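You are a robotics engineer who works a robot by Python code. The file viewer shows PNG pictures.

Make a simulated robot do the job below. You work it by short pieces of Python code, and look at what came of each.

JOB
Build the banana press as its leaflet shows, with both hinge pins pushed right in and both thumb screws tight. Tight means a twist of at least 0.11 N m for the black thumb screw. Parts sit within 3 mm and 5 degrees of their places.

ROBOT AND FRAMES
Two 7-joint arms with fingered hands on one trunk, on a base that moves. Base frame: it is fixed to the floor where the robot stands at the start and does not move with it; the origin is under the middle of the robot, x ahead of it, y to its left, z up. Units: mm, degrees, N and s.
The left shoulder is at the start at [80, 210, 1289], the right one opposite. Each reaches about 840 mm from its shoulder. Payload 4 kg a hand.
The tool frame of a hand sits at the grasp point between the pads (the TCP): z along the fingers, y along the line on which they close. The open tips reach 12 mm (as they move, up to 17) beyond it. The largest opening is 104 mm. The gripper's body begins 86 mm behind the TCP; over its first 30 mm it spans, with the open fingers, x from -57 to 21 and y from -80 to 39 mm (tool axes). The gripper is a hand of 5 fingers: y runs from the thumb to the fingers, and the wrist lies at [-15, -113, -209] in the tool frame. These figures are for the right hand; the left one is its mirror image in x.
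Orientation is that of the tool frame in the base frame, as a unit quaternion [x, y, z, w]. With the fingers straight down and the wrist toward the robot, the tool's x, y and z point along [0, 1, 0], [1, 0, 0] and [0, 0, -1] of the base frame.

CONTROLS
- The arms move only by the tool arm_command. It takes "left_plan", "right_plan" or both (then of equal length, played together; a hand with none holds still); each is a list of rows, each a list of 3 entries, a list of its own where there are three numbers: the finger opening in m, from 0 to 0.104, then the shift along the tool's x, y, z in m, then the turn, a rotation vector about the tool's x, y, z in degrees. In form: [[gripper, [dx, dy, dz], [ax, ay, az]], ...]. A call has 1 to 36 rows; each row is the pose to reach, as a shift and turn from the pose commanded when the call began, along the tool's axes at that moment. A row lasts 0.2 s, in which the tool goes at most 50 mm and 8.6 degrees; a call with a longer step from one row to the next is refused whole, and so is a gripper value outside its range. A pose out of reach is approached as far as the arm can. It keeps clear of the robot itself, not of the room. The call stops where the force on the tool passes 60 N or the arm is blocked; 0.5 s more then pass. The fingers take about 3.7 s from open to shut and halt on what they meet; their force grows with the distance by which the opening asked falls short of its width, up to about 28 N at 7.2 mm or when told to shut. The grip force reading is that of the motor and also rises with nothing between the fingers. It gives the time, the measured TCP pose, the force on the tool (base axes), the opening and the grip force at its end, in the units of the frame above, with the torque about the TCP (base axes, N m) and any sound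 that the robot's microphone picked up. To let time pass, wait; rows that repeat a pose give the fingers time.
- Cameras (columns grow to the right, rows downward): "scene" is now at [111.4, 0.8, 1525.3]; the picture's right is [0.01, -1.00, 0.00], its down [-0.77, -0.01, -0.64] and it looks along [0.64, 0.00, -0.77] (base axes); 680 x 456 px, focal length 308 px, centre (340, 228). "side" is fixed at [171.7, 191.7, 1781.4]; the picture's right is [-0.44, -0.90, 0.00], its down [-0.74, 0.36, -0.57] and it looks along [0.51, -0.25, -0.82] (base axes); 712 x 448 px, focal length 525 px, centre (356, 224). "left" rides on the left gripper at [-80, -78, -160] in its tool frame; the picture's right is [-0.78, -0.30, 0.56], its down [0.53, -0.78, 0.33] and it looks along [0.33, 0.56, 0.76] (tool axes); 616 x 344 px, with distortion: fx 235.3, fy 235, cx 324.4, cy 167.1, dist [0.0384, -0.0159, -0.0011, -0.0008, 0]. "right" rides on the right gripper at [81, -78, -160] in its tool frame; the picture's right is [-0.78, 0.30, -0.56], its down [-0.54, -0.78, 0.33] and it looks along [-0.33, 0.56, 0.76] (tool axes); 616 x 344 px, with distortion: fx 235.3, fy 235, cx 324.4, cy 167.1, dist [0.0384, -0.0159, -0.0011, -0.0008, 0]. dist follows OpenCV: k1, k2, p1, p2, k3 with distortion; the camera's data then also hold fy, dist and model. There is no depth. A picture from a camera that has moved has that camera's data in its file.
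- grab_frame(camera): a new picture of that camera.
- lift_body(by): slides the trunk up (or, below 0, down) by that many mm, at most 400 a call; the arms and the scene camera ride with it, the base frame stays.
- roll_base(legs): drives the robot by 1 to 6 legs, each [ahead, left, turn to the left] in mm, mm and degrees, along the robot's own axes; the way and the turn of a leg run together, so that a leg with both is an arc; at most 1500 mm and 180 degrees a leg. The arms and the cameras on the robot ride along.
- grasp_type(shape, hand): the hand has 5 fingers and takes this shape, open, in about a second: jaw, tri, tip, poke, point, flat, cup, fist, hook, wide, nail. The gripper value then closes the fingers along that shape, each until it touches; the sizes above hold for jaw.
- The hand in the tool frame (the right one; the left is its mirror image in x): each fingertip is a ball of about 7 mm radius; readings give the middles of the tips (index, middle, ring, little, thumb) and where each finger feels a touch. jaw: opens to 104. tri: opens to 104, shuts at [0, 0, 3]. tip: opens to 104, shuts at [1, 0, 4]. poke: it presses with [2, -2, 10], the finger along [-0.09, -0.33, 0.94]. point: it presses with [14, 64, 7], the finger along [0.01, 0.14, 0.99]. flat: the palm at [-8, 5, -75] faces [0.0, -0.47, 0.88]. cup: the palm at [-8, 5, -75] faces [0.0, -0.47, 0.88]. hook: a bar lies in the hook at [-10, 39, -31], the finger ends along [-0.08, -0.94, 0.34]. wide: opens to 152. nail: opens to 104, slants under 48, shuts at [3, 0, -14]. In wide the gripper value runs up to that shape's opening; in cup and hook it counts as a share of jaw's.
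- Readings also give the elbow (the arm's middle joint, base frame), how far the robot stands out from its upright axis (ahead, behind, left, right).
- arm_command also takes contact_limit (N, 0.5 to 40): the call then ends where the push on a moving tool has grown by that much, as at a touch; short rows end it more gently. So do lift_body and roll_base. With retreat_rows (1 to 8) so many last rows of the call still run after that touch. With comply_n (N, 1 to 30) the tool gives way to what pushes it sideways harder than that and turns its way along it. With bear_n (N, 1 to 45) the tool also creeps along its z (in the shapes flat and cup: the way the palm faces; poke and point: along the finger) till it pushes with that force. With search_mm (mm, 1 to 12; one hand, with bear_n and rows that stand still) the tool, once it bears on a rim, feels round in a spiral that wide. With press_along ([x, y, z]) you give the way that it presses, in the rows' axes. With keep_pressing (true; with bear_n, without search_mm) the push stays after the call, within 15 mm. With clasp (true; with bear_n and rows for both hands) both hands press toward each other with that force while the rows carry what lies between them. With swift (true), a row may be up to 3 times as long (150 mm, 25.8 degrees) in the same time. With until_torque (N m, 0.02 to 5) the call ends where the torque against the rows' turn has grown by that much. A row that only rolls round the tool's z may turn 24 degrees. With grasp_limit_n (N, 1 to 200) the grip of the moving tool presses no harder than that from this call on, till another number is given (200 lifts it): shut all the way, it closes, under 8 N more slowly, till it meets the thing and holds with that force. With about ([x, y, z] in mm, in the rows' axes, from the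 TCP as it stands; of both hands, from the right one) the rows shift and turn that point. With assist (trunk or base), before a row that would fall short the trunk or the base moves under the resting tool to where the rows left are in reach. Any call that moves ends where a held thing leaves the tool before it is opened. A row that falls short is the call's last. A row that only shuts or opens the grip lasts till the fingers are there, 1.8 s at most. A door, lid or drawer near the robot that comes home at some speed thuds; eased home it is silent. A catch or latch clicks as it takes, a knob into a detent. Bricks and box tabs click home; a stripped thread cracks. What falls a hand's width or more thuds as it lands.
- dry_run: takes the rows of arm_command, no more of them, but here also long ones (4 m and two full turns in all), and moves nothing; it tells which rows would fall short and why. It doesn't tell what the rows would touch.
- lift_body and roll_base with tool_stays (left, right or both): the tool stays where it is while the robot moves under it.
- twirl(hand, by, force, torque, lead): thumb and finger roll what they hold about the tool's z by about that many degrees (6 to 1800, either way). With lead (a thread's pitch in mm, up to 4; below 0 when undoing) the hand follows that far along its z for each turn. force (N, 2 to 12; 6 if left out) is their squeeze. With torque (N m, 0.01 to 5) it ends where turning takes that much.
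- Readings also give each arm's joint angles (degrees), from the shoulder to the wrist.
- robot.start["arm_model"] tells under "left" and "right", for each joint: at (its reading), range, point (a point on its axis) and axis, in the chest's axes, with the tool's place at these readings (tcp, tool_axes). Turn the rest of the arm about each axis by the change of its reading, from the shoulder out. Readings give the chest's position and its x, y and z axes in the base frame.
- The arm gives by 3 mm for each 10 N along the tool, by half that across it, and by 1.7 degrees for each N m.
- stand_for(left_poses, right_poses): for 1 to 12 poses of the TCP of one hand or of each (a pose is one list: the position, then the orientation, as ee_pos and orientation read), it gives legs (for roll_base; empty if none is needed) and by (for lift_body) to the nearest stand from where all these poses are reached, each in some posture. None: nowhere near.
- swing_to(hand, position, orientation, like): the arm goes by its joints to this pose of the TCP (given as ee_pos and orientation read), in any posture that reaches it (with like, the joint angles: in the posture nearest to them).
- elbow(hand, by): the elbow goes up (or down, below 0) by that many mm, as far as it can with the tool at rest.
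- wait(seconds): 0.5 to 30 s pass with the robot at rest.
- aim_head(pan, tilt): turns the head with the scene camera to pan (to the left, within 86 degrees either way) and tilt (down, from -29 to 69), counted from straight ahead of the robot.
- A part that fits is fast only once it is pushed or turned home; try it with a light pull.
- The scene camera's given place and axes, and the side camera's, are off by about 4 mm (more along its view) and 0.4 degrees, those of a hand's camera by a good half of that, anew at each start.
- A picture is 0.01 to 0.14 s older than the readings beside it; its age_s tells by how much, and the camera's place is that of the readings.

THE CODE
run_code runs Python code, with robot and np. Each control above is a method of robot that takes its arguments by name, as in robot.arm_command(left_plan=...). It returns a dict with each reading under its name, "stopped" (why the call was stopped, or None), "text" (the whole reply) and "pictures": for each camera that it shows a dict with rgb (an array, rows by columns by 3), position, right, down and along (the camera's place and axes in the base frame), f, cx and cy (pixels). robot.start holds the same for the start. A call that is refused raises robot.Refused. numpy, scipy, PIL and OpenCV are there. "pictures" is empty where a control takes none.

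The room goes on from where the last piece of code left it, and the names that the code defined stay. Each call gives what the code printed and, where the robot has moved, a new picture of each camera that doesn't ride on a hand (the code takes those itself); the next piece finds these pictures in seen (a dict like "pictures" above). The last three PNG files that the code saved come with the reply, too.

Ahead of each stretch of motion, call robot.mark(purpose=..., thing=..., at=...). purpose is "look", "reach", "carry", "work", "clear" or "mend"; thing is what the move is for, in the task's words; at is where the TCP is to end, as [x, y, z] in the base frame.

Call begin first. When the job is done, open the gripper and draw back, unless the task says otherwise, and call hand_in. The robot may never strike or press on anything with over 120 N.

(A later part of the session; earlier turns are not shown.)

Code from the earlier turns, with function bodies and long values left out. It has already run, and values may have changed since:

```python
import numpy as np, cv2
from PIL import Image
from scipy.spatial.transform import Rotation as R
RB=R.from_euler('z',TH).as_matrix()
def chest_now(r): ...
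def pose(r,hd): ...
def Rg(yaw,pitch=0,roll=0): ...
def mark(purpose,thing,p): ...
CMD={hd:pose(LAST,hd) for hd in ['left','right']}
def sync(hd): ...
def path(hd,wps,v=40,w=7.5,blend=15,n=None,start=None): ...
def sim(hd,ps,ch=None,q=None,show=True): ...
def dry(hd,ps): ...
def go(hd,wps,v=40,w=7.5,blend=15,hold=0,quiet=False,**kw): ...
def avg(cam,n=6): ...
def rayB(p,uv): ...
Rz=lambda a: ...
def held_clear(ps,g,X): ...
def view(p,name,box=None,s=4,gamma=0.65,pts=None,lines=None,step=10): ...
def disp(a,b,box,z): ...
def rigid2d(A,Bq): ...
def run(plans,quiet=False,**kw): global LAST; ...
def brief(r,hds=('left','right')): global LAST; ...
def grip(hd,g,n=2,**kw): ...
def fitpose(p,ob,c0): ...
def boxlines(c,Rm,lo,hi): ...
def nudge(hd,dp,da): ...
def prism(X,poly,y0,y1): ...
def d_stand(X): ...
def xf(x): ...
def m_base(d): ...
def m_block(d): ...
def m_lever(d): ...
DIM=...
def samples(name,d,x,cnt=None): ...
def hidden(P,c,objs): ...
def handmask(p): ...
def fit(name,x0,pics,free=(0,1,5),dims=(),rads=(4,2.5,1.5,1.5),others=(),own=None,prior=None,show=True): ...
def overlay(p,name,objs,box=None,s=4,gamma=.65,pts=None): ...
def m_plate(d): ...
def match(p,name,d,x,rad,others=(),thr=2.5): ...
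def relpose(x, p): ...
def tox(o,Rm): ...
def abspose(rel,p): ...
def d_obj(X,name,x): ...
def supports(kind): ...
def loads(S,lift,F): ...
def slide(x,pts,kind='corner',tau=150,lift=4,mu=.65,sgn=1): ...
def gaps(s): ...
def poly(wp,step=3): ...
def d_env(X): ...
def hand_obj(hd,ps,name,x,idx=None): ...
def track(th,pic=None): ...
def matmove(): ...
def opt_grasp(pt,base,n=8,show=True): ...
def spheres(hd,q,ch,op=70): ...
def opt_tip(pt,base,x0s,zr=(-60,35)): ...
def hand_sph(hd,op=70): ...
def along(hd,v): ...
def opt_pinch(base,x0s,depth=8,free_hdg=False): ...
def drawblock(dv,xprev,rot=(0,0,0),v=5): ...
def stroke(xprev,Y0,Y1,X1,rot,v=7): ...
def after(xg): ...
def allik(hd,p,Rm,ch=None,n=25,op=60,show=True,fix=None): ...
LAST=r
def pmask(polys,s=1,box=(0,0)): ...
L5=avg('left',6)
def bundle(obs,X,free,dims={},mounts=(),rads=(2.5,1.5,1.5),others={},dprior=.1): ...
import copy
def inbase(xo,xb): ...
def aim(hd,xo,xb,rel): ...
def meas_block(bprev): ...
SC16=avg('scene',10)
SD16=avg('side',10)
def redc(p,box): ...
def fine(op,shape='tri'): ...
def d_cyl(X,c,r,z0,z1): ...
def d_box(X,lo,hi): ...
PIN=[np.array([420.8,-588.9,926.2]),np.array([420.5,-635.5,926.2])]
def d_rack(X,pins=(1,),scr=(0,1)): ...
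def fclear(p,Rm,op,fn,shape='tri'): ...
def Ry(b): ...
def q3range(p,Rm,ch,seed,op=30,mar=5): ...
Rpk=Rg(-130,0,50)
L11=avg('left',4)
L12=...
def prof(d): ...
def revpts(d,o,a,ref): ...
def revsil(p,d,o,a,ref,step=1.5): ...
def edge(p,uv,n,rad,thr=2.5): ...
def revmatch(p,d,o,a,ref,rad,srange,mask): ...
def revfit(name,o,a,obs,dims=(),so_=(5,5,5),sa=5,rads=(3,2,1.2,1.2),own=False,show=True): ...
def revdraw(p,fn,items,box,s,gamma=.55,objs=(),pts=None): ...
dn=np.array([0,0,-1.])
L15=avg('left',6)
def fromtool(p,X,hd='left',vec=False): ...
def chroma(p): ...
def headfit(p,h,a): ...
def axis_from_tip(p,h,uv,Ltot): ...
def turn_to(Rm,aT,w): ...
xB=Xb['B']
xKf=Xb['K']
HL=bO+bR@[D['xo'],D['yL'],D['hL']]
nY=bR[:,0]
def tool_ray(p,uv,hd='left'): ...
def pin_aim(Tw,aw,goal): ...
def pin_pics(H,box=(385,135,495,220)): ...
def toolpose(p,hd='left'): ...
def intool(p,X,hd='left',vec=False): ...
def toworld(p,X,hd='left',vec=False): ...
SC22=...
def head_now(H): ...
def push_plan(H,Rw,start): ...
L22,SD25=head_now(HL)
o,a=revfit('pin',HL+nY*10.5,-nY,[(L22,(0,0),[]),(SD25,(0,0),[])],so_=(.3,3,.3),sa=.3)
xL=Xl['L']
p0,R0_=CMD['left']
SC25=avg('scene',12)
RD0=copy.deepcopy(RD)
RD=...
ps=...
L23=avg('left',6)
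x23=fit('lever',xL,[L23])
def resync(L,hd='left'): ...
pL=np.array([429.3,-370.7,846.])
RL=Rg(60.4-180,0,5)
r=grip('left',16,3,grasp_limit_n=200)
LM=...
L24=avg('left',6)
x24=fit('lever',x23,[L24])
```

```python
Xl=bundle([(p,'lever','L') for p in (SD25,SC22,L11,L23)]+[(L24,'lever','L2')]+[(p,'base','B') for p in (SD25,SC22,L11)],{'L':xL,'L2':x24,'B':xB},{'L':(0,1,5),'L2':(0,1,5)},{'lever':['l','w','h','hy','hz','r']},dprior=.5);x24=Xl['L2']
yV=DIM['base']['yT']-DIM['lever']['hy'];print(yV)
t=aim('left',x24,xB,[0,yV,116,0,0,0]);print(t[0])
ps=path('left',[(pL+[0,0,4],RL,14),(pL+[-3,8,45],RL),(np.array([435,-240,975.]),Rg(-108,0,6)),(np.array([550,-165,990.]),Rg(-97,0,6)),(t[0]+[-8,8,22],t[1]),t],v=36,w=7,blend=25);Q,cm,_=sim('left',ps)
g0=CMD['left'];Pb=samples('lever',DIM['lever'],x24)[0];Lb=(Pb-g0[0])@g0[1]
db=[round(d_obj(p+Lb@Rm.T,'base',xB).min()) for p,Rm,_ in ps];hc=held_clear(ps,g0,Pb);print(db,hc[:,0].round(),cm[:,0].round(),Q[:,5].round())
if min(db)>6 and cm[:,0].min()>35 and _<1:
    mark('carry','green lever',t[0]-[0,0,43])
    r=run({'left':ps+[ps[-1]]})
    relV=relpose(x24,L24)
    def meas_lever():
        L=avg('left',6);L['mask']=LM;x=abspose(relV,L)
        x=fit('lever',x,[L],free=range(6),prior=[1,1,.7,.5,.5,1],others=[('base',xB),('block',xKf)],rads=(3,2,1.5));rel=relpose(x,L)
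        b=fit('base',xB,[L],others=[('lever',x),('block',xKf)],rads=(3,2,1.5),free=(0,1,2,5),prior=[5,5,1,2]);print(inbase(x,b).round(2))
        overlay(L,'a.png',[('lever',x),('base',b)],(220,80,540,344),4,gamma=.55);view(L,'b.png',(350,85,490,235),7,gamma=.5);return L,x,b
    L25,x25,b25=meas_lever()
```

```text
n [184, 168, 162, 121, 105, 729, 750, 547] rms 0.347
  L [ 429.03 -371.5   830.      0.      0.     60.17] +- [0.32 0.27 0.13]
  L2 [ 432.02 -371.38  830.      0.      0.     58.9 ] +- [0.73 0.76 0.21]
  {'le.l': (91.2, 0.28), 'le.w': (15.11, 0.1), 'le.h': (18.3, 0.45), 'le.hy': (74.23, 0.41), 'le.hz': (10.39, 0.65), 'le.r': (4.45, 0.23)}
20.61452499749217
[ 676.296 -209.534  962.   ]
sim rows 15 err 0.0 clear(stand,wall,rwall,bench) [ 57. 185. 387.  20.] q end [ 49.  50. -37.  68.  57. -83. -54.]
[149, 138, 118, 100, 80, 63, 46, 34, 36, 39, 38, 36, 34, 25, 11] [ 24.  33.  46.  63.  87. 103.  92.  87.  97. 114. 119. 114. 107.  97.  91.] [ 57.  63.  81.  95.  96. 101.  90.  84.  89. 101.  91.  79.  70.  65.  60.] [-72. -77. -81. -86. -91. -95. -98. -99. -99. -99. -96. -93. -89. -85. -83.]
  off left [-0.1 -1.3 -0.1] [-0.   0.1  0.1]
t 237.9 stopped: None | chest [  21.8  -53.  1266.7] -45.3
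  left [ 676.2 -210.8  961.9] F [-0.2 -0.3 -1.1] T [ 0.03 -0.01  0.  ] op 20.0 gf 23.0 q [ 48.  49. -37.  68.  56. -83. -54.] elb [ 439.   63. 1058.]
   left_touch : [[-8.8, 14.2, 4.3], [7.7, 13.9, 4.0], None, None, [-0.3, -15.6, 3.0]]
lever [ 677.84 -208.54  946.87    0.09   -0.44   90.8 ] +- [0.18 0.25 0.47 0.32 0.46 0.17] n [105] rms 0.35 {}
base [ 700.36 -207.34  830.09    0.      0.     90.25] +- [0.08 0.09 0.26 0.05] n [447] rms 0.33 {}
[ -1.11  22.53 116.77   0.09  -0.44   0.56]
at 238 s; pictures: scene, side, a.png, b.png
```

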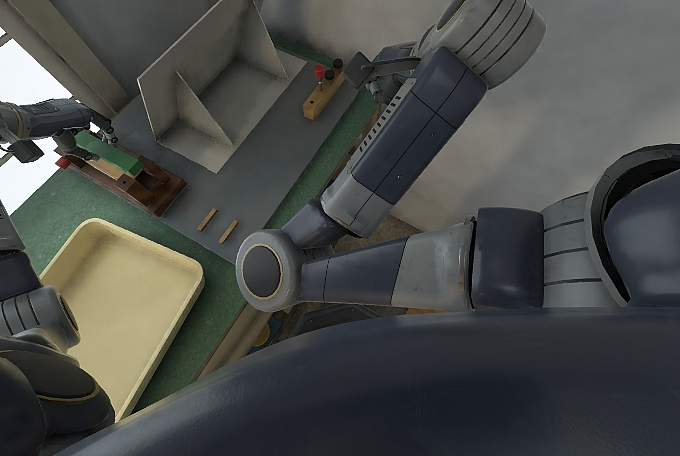

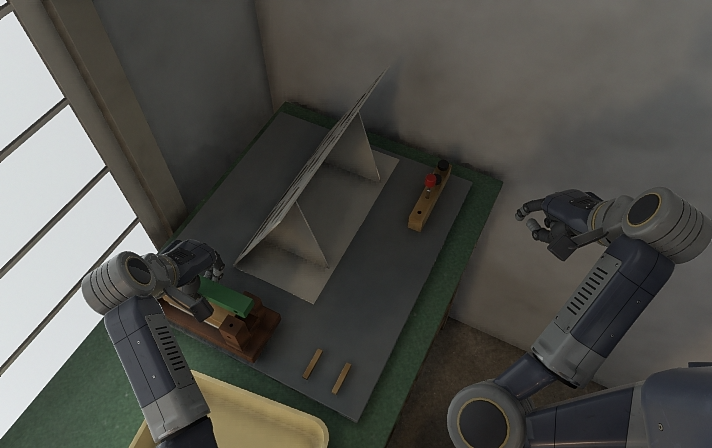

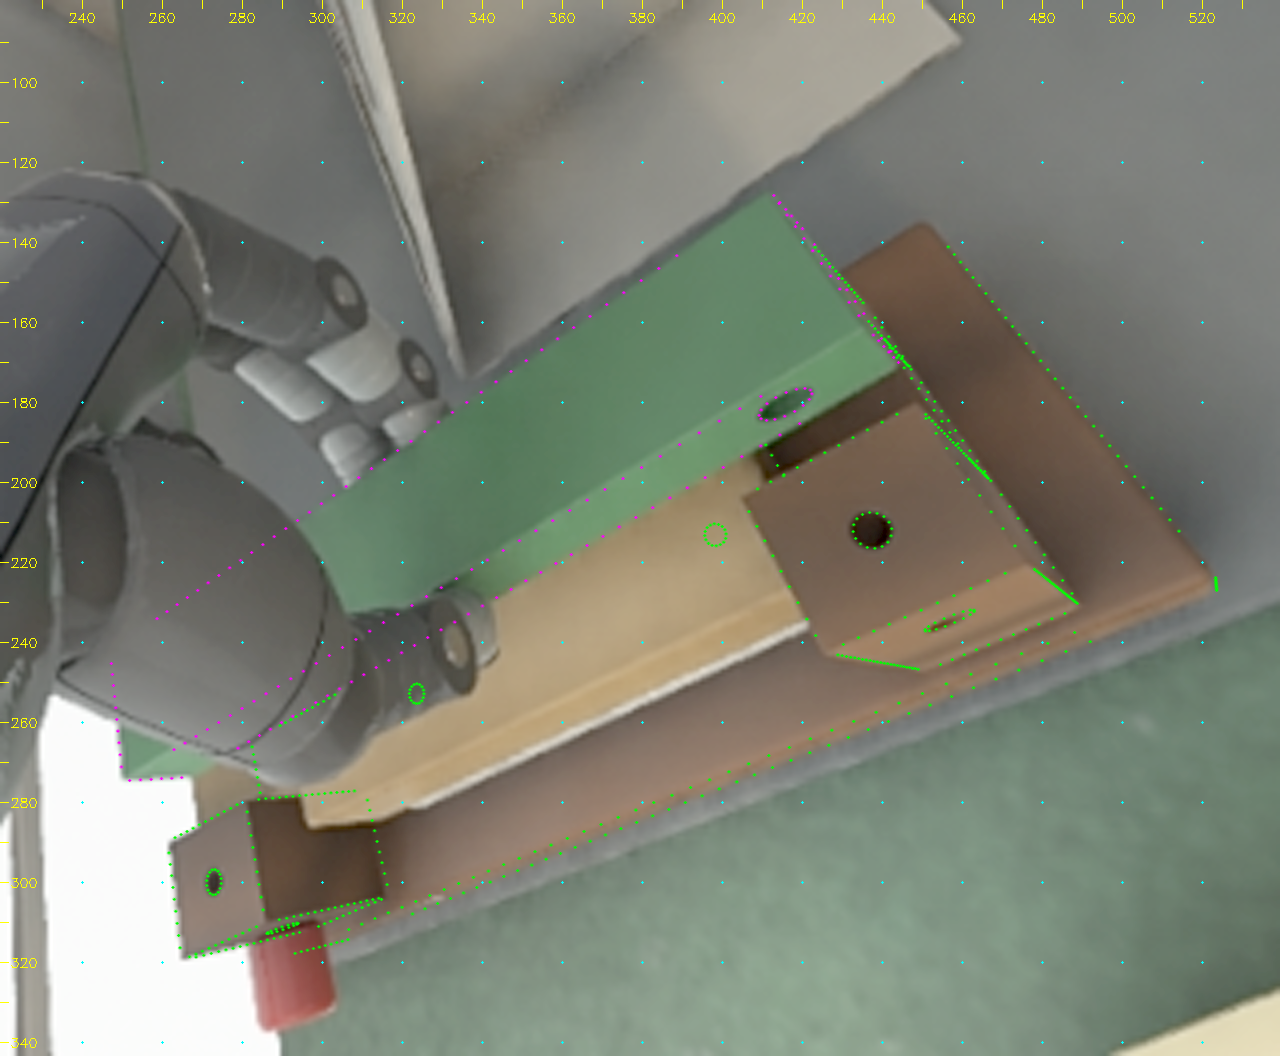

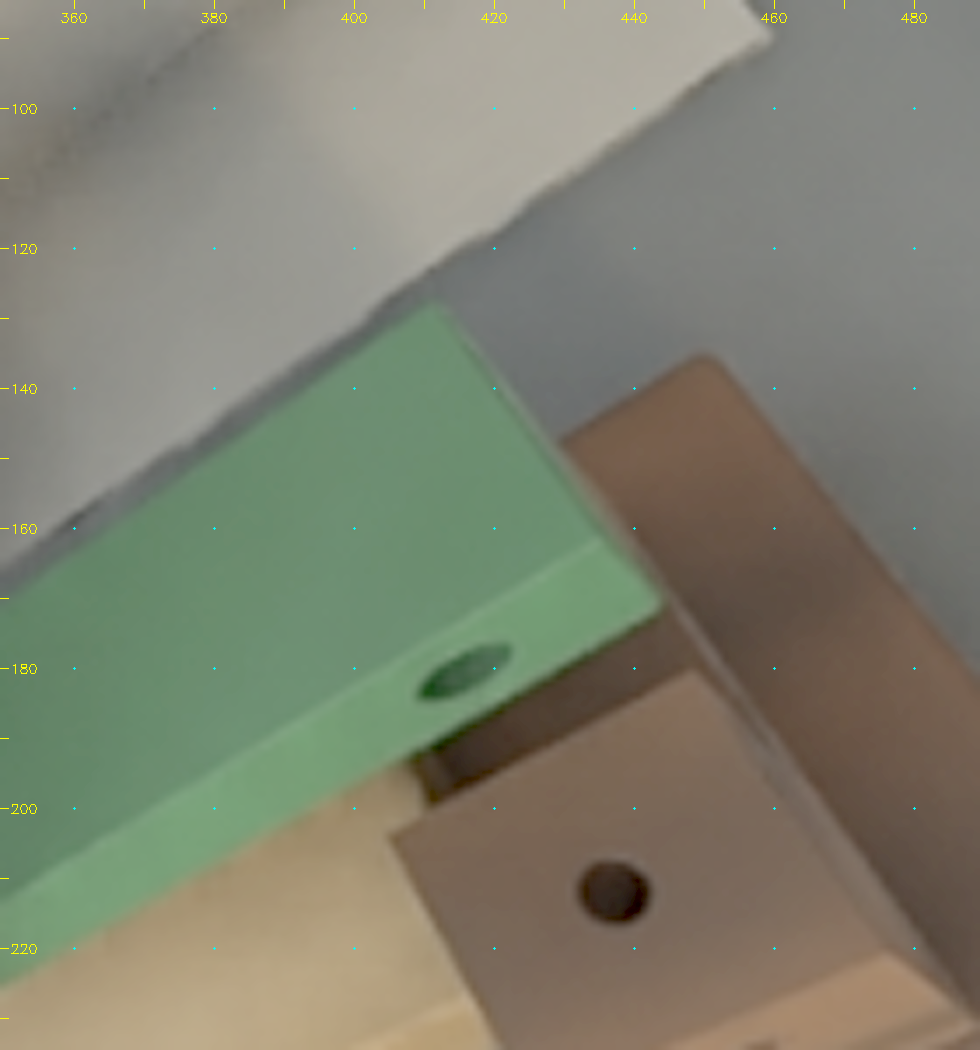

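```python
SD26=avg('side',8);SC26=avg('scene',8)
view(SD26,'t.png',(150,230,290,370),5);a_=np.array(Image.open('t.png'));view(SC26,'t.png',(50,90,190,230),5);Image.fromarray(np.hstack([a_,np.array(Image.open('t.png'))])).save('c.png')
SD26['mask']=[[[80,230],[228,235],[228,280],[205,285],[216,305],[210,325],[185,330],[215,448],[80,448]]];SC26['mask']=[[[0,90],[90,95],[120,135],[112,148],[95,140],[80,140],[100,155],[95,165],[60,152],[0,170]]]
DIM['lever'].update(h=20.8,w=14.9,hz=10.4)
Xl=bundle([(p,'lever','L') for p in (SD25,SC22,L11,L23)]+[(L24,'lever','L2')]+[(p,'base','B') for p in (SD25,SC22,L11)]+[(p,n,k) for p in (L25,SD26,SC26) for n,k in (('lever','L3'),('base','B'),('block','K'))],{'L':Xl['L'],'L2':x24,'L3':x25-[.8,1.3,0,0,0,0],'B':xB,'K':xKf},{'L':(0,1,5),'L2':(0,1,5),'L3':range(6)},{'lever':['l','w','h','hy','hz'],'base':['yT','tT']},dprior=.5,rads=(2,1.2,1.))
x25=Xl['L3'];rel=inbase(x25,xB);print(rel.round(2),'hole end x',(rel[0]-74*np.radians(rel[5])).round(2))
overlay(L25,'a.png',[('lever',x25),('base',xB),('block',xKf)],(320,110,500,260),7,gamma=.55)
overlay(SC26,'b.png',[('lever',x25),('base',xB),('block',xKf)],(70,120,180,215),10,gamma=.55)
```

```text
n [180, 165, 160, 117, 102, 672, 725, 510, 100, 415, 76, 85, 350, 12, 76, 530, 57] rms 0.297
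  L [ 429.09 -371.4   830.      0.      0.     60.17] +- [0.32 0.27 0.13]
  L2 [ 432.09 -371.31  830.      0.      0.     58.97] +- [0.73 0.76 0.21]
  L3 [ 676.88 -209.14  946.66    0.14   -2.62   90.79] +- [0.36 0.28 0.56 0.31 0.85 0.18]
  {'le.l': (91.1, 0.27), 'le.w': (15.02, 0.09), 'le.h': (18.61, 0.39), 'le.hy': (74.04, 0.36), 'le.hz': (10.03, 0.49), 'ba.yT': (94.63, 0.15), 'ba.tT': (104.52, 0.27)}
[ -0.43  22.71 116.66   0.14  -2.62   0.6 ] hole end x -1.21
at 238 s; pictures: c.png, a.png, b.png
```

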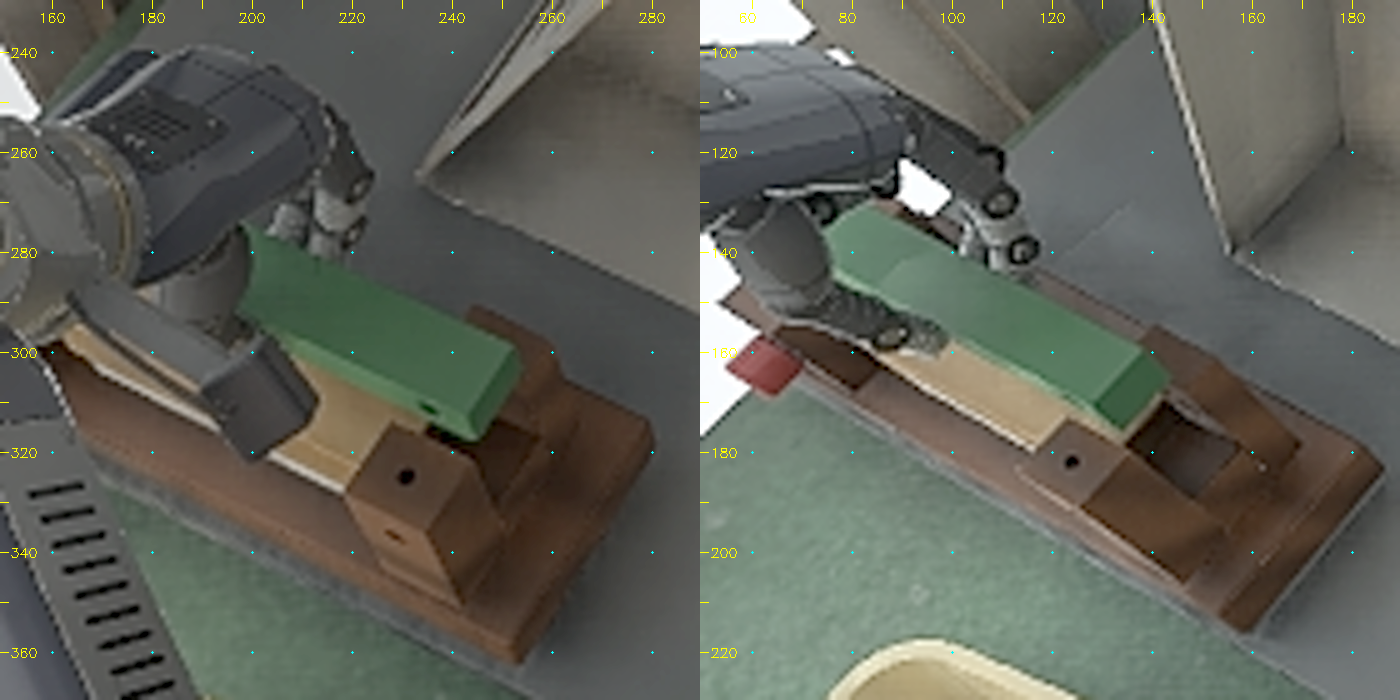

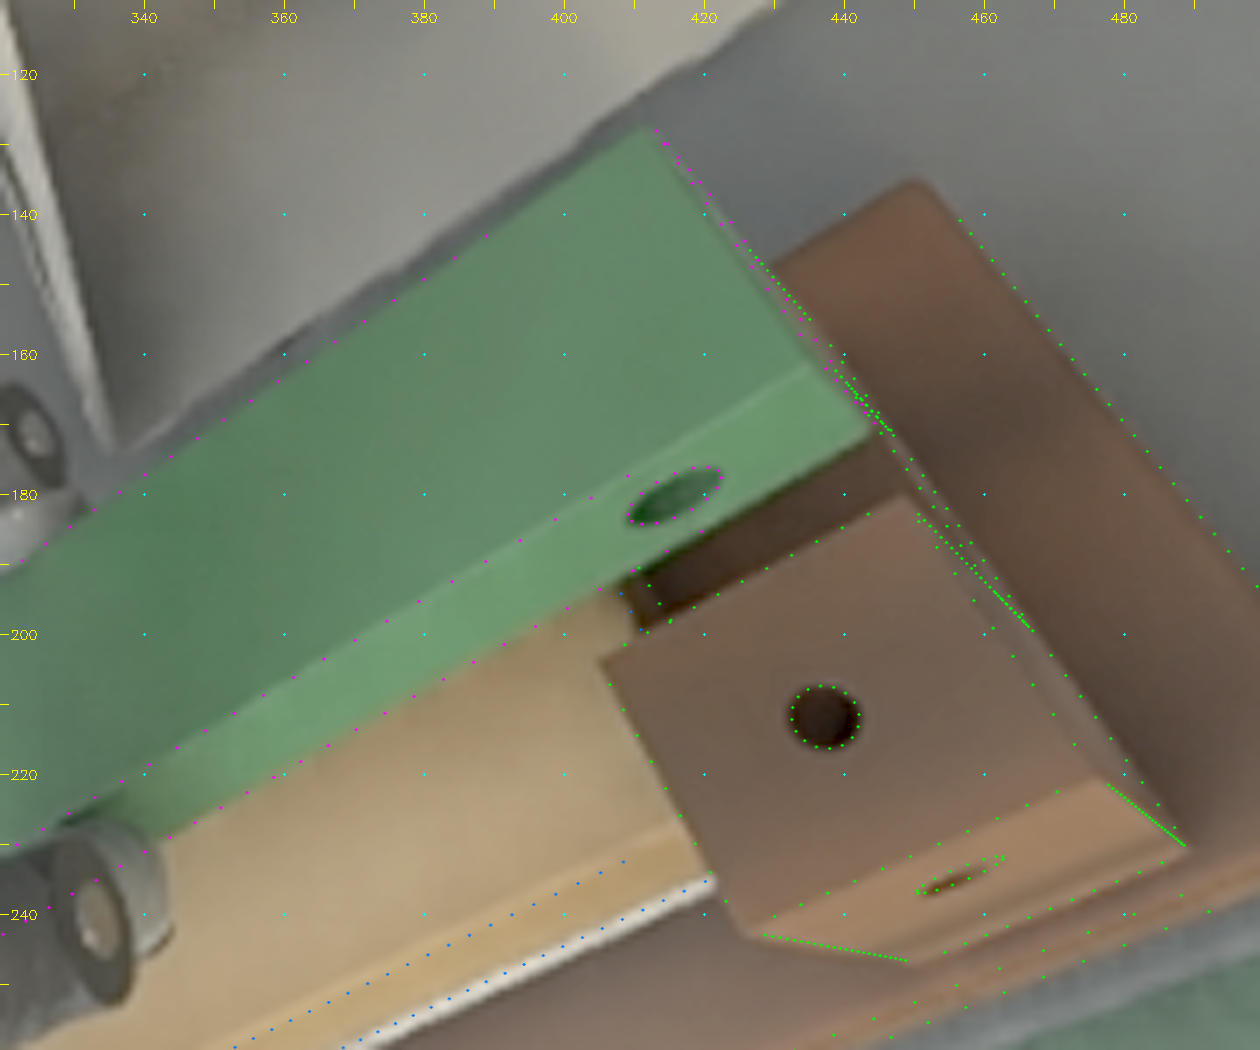

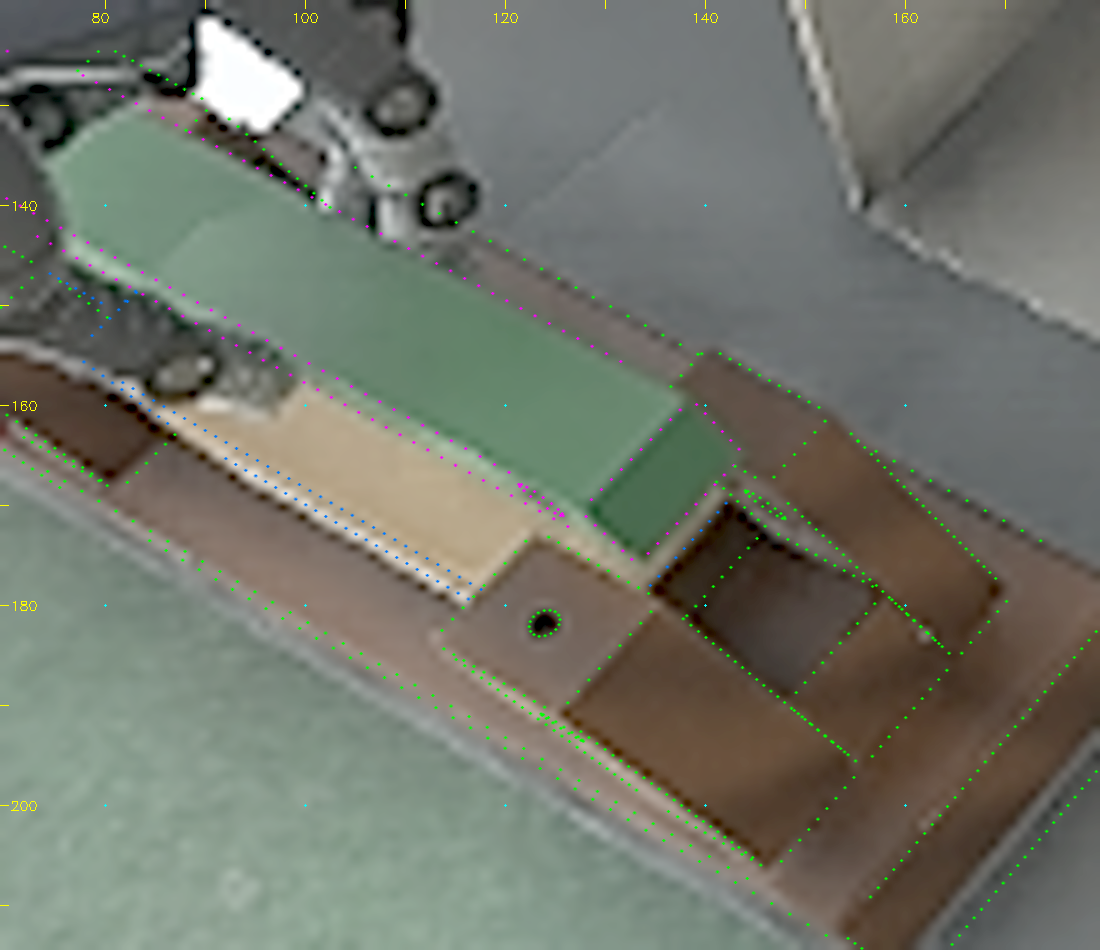

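```python
def absb(rel): b,Rb=xf(xB);t,Rt=xf(rel);return tox(b+Rb@t,Rb@Rt)
yV=DIM['base']['yT']-DIM['lever']['hy'];xv=absb([-.7,22.1,116.7,.1,-1,.58])
t1=aim('left',xv,xB,[0,yV,110,0,0,0]);t2=aim('left',xv,xB,[0,yV,98,0,0,0]);t3=aim('left',xv,xB,[0,yV,76.5,0,0,0])
r=go('left',[t1,t2],v=4,blend=0,contact_limit=2.5)
Lq=avg('left',3);Lq['mask']=LM;xq=abspose(relpose(xv,L25),Lq);xq2=fit('lever',xq,[Lq],free=range(6),prior=[1,1,.7,2,.5,1],others=[('base',xB)],rads=(4,2,1.5));print((xq2-xq).round(2))
if not r['stopped'] and abs(xq2-xq)[3]<1 and (RB.T@r['left_wrist_force'])[2]<.7:
    r=go('left',[t3],v=5,hold=1,contact_limit=3)
relV=relpose(xv,L25);L26,x26,b26=meas_lever();print(yV)
```

```text
off left [-0.3 -0.6 -0.9] [ 0.3 -0.  -0.2]
t 240.1 stopped: None | chest [  21.9  -53.  1266.7] -45.3
  left [ 677.4 -209.2  942.4] F [ 0.3  0.4 -1.3] T [-0.01 -0.   -0.04] op 20.2 gf 23.4 q [ 49.  48. -37.  67.  56. -81. -58.] elb [ 433.   61. 1052.]
   left_touch : [[-7.4, 14.4, 4.4], [8.7, 13.6, 4.3], None, None, [-0.2, -15.9, 2.6]]
lever [ 677.79 -206.3   928.02   -0.33   -0.5    90.81] +- [0.18 0.28 0.49 0.39 0.45 0.2 ] n [97] rms 0.34 {}
[-0.3   0.04 -0.04 -0.23 -0.1   0.87]
  off left [ 0.3 -0.3 -1.8] [ 0.4  0.1 -0.3]
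t 241.7 stopped: None | chest [  21.9  -53.  1266.7] -45.3
  left [ 678.  -208.9  920. ] F [ 0.7  0.9 -0.3] T [-0.04  0.   -0.05] op 20.2 gf 24.5 q [ 49.  46. -39.  65.  57. -78. -60.] elb [ 425.   66. 1051.]
   left_touch : [[-7.6, 13.8, 3.5], [9.2, 14.6, 4.0], None, None, [0.1, -15.9, 3.1]]
lever [ 677.39 -206.7   905.8    -0.18   -0.47   91.07] +- [0.15 0.3  0.5  0.33 0.48 0.23] n [77] rms 0.28 {}
base [ 699.55 -207.35  830.46    0.      0.     90.29] +- [0.07 0.08 0.19 0.04] n [453] rms 0.35 {}
[ 0.76 22.16 75.34 -0.18 -0.47  0.77]
20.585049647420846
at 242 s; pictures: scene, side, a.png, b.png
```

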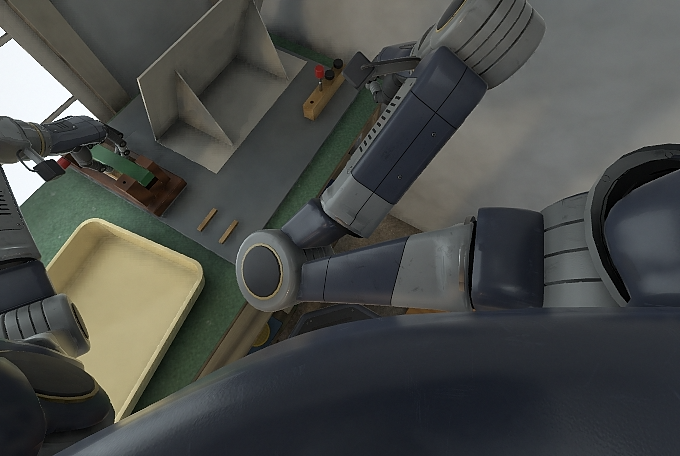

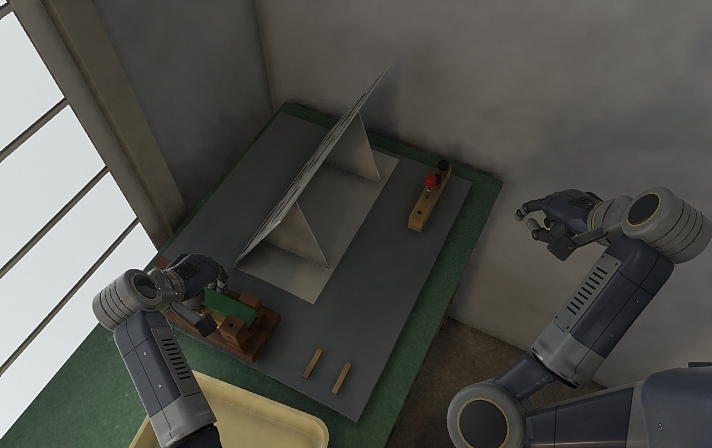

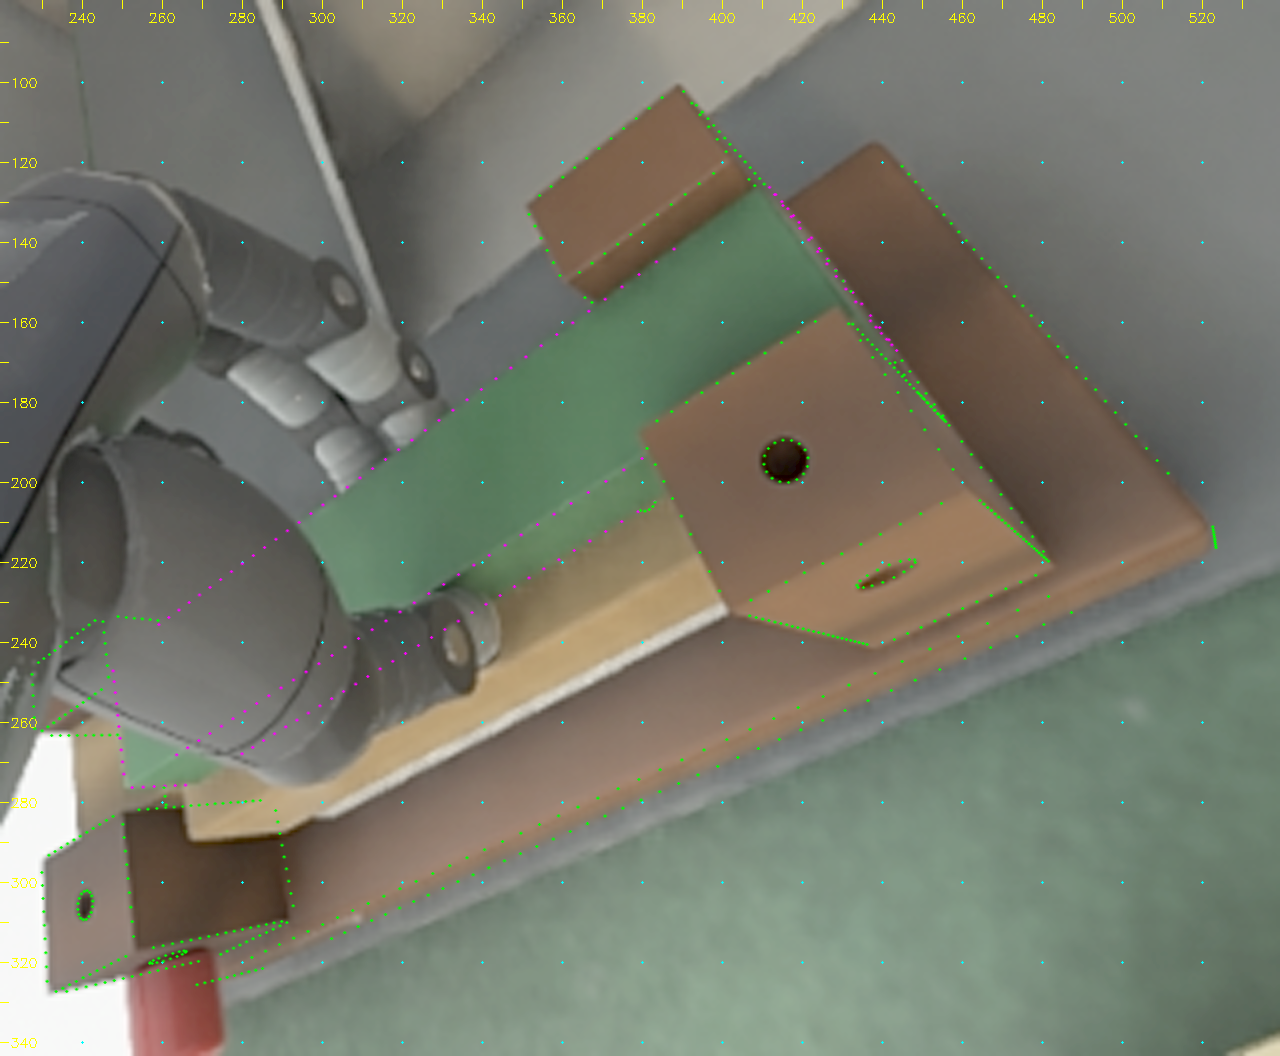

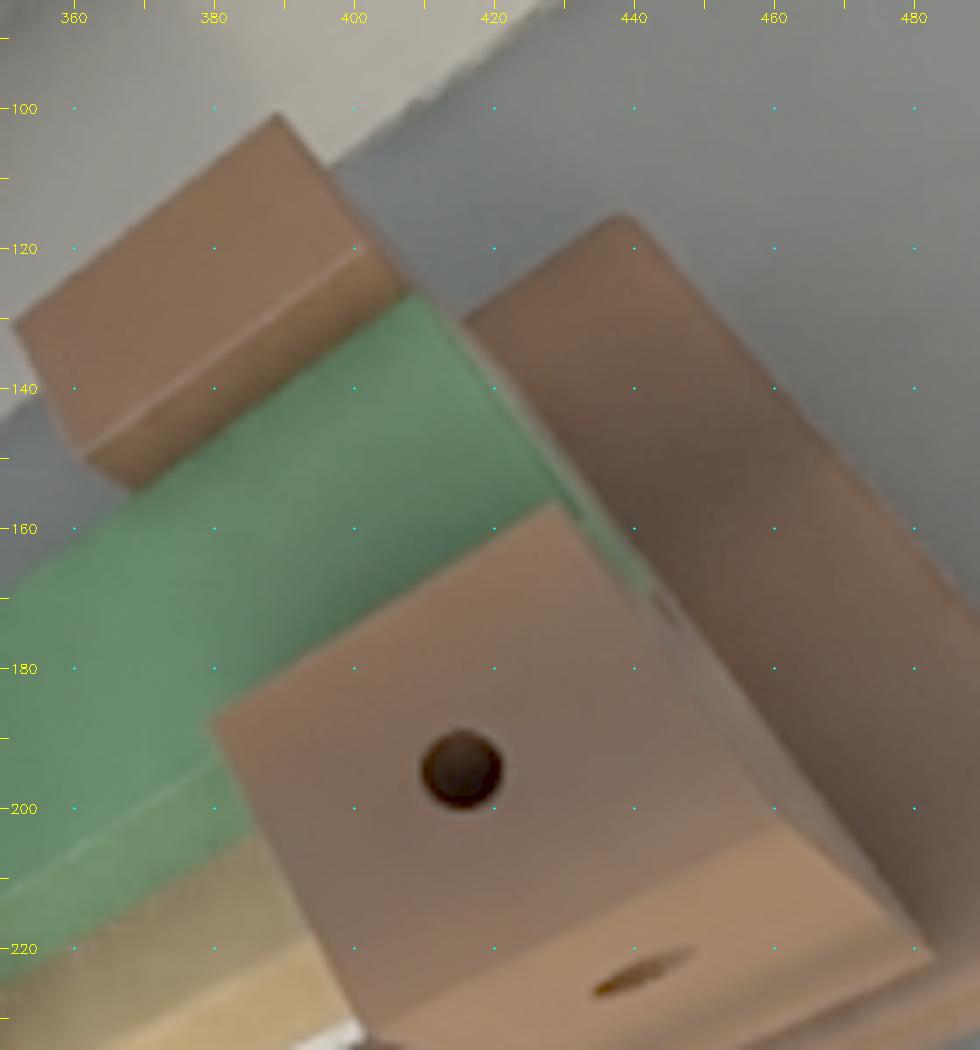

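```python
def on_basex(p,uv,b,xv_):
    o,d=rayB(p,uv);bo,Rb=xf(b);o=Rb.T@(o-bo);d=Rb.T@d;return o+d*(xv_-o[0])/d[0]
for uv in ((415.8,180.4),(415.2,179.8)): print(on_basex(L26,uv,b26,14.8).round(2))
print('post hole',on_basex(L26,(441.3,223.3),b26,45.4).round(2),'screw',on_basex(L26,(415.5,194.4),b26,31.1).round(2),DIM['base']['yT'],DIM['base']['hT'])
ims=[]
for p in (L24,L25,L26):
    view(p,'t.png',(395,115,455,190),7,gamma=.5);ims.append(np.array(Image.open('t.png')))
Image.fromarray(np.hstack(ims)).save('a.png')
```

```text
[14.8  95.24 82.43]
[14.8  95.33 83.8 ]
post hole [45.4  94.5  82.26] screw [ 31.1   94.69 105.38] 94.62503722717096 83.31461140207006
at 242 s; pictures: t.png, a.png
```

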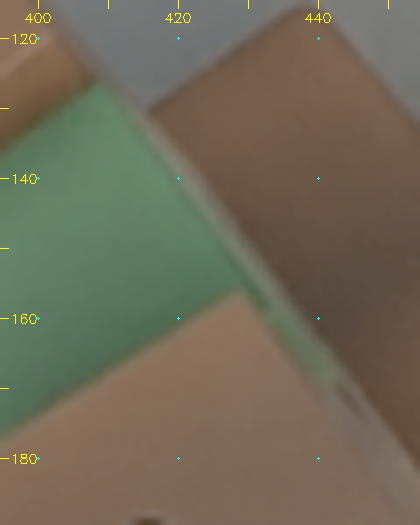

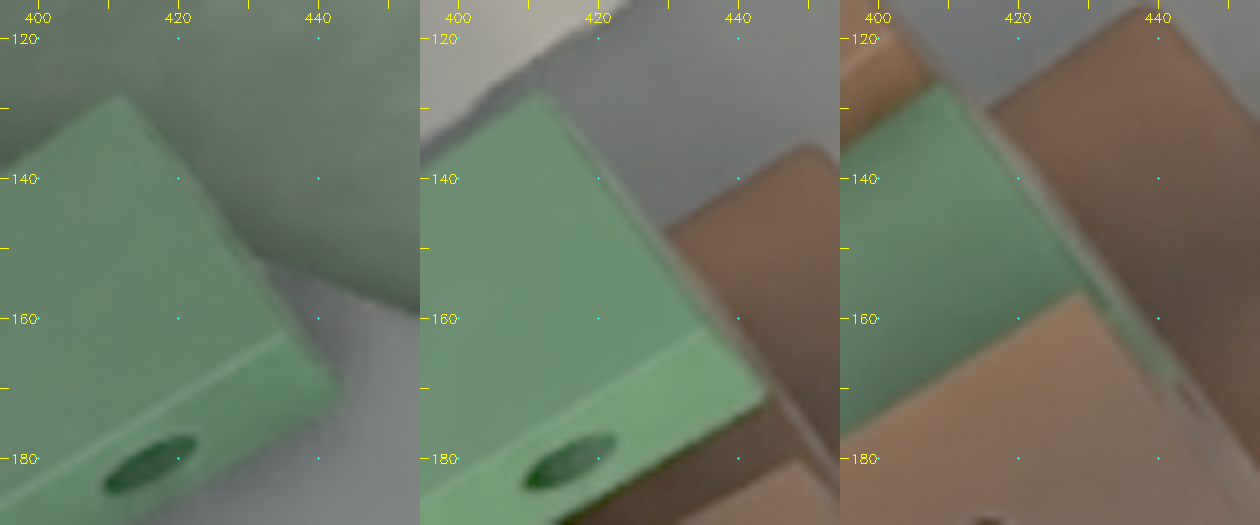

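```python
print(on_basex(L26,(414.2,179.1),b26,14.8).round(2))
p,Rm=CMD['left'];Rn=Rz(-.3)@Rm
r=run({'left':[(p+[.5,-.5,-z],Rn,14) for z in (1.2,2.5,3.7,3.7,3.7,3.7)]},contact_limit=6)
L27,x27,b27=meas_lever();print(on_basex(L27,(414.6,179.5),b27,14.8).round(2))
```

```text
[14.8  95.31 85.64]
  off left [-0.7 -0.7  1.4] [ 0.1  0.2 -0.1]
t 243.1 stopped: None | chest [  21.5  -52.9 1266.7] -45.3
  left [ 677.6 -209.8  919.5] F [-0.6 -0.   2.5] T [-0.02  0.04 -0.03] op 20.2 gf 23.8 q [ 49.  46. -38.  64.  57. -78. -60.] elb [ 426.   66. 1047.]
   left_mean force : [0.39 0.46 2.6 ]
   left_touch : [[-8.5, 13.4, 4.5], [8.5, 14.0, 4.3], None, None, [1.0, -15.7, 3.0]]
lever [ 678.97 -207.86  904.21    0.12   -0.14   90.47] +- [0.17 0.3  0.49 0.33 0.48 0.24] n [77] rms 0.32 {}
base [ 699.49 -207.95  830.24    0.      0.     90.3 ] +- [0.07 0.08 0.19 0.04] n [511] rms 0.39 {}
[ 0.2  20.52 73.96  0.12 -0.14  0.17]
[14.8  94.68 84.42]
at 243 s; pictures: scene, side, a.png, b.png
```

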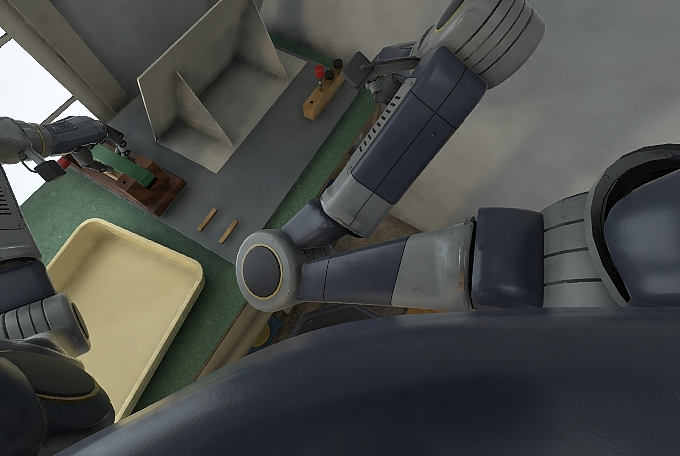

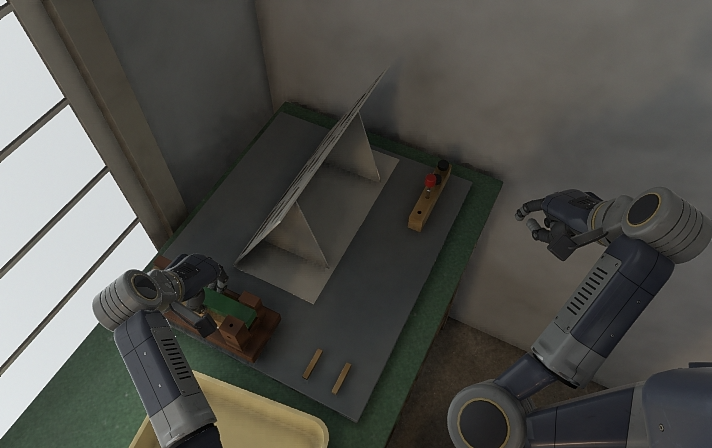

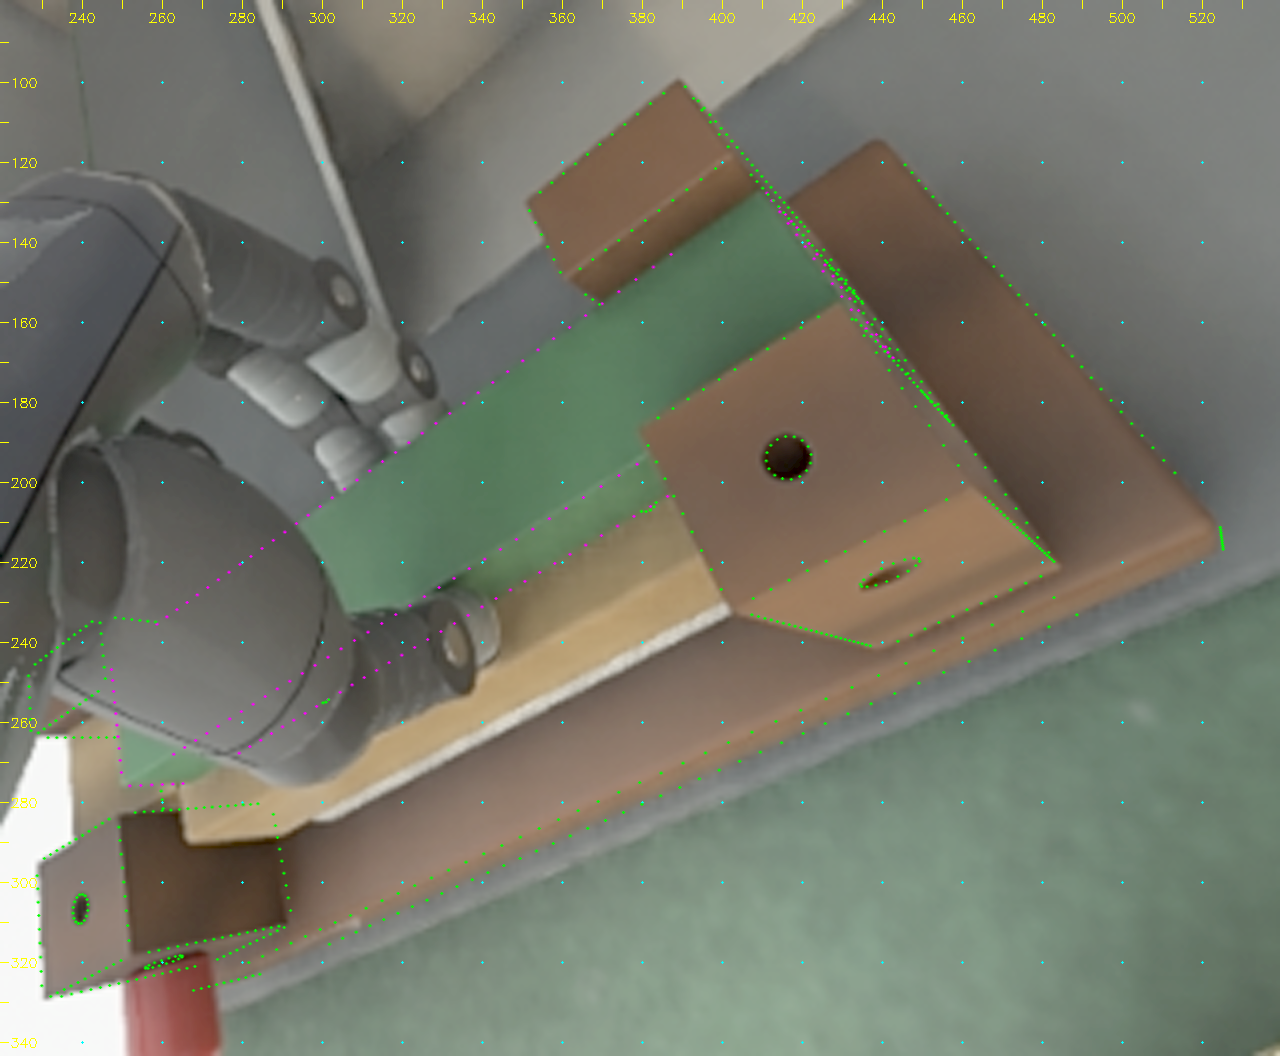

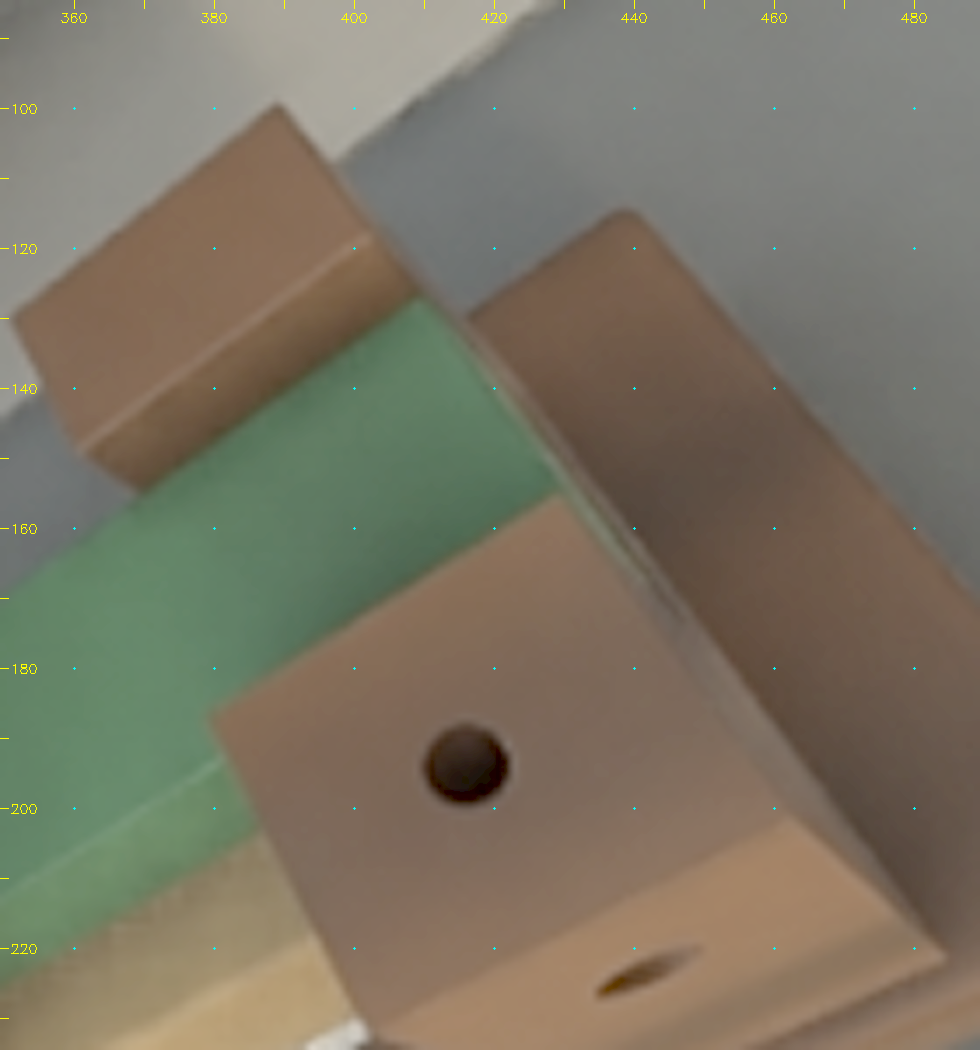

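```python
p,Rm=CMD['left'];p=p+[0,0,1.3]
mark('clear','green lever',p+[0,0,60])
r=run({'left':[(p,Rm,14),(p,Rm,27),(p,Rm,45)]})
L28,x28,b28=meas_lever();xVf=absb(inbase(x28,b28));resync(L28)
o2,a2=revfit('pin',PIN[1]+[0,1,1],dn,[(L12,(0,0),[]),(L15,(0,0),[]),(L11,(0,0),[]),(SD16,(0,0),[]),(SC16,(0,0),[])],own=True,sa=1.);PIN[1]=o2
gp2=o2-Rpk@[0.2,-.5,3.6];pre2=gp2-Rpk@[0,0,45]+[0,0,8]
p0,R0_=CMD['left']
ps=path('left',[(p0+[0,0,45],R0_),(np.array([600,-165,1000.]),Rg(-96,0,12)),(np.array([470,-210,1010.]),Rg(-108,0,25),33),(np.array([400,-420,990.]),Rg(-122,0,42),33),(pre2,Rpk,33)],v=42,w=8,blend=25);Q,cm,_=sim('left',ps)
Cr,rr=spheres('right',LAST['right_joint angles'],chest_now(LAST))[:2]
def armgap(q,ch=None):
    C,r_=spheres('left',q,ch or chest_now(LAST),40)[:2];Cr,rr=spheres('right',LAST['right_joint angles'],ch or chest_now(LAST))[:2];return (np.linalg.norm(C[:,None]-Cr,axis=2)-r_[:,None]-rr).min()
for q,c,pp in zip(Q[::2],cm[::2],ps[::2]): print(pp[0].round(),q.round(),c.round(),fclear(*pp,lambda X:d_obj(X,'base',xB)).round(),armgap(q).round())
x=dry('left',ps+[(gp2,Rpk,33)])
```

```text
off left [ 0.3 -1.2 -0.5] [0.2 0.1 0.1]
t 245.0 stopped: None | chest [  21.8  -53.  1266.7] -45.3
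  left [ 678.6 -210.3  918.9] F [ 0.4  0.5 -0.3] T [-0.02 -0.01 -0.02] op 45.9 gf 0.0 q [ 49.  46. -38.  64.  57. -78. -60.] elb [ 426.   66. 1047.]
   left_mean force : [ 0.07 -0.28  0.22]
lever [ 677.61 -207.66  903.42   -0.07   -0.16   90.36] +- [0.16 0.29 0.5  0.34 0.46 0.23] n [76] rms 0.29 {}
base [ 698.04 -207.64  829.59    0.      0.     90.22] +- [0.07 0.08 0.19 0.04] n [512] rms 0.4 {}
[ 0.06 20.43 73.84 -0.07 -0.16  0.15]
pin [ 422.44 -635.9   925.75] [ 0.009 -0.019 -1.   ] +- [0.59 0.91 0.69 0.62 0.8 ] n 197 rms 0.41 {}
sim rows 18 err 0.1 clear(stand,wall,rwall,bench) [ 49. 184. 161.  92.] q end [ -5.  54. -57.  57.  27. -35. -45.]
[ 678. -210.  939.] [ 49.  48. -38.  66.  57. -80. -58.] [ 49. 184. 539.  97.] 40.0 144.0
[ 632. -183.  985.] [ 56.  43. -39.  85.  56. -89. -55.] [ 73. 238. 565. 142.] 40.0 145.0
[ 560. -179. 1003.] [ 61.  34. -43. 105.  53. -94. -55.] [ 85. 318. 570. 120.] 62.0 141.0
[ 484. -207. 1009.] [ 61.  23. -50. 121.  44. -94. -57.] [102. 403. 546.  96.] 111.0 123.0
[ 448. -275. 1004.] [ 52.  22. -57. 121.  34. -84. -54.] [107. 436. 482.  94.] 137.0 75.0
[ 423. -352.  996.] [ 38.  26. -61. 113.  26. -73. -49.] [138. 458. 409. 103.] 178.0 59.0
[ 401. -430.  989.] [ 24.  33. -61. 102.  21. -63. -44.] [152. 479. 335. 119.] 233.0 82.0
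[ 397. -511.  978.] [ 11.  42. -59.  84.  21. -51. -42.] [152. 461. 258. 133.] 281.0 86.0
[ 394. -592.  967.] [ -2.  51. -57.  63.  25. -39. -44.] [150. 463. 180. 122.] 308.0 79.0
dry: every row is in reach
left fingertips at the last pose, as now bent (base frame): [[714.0, -278.0, 920.0], [726.0, -278.0, 934.0], [692.0, -241.0, 984.0], [694.0, -239.0, 998.0], [722.0, -217.0, 927.0]]
at 245 s; pictures: scene, side, a.png, b.png
```

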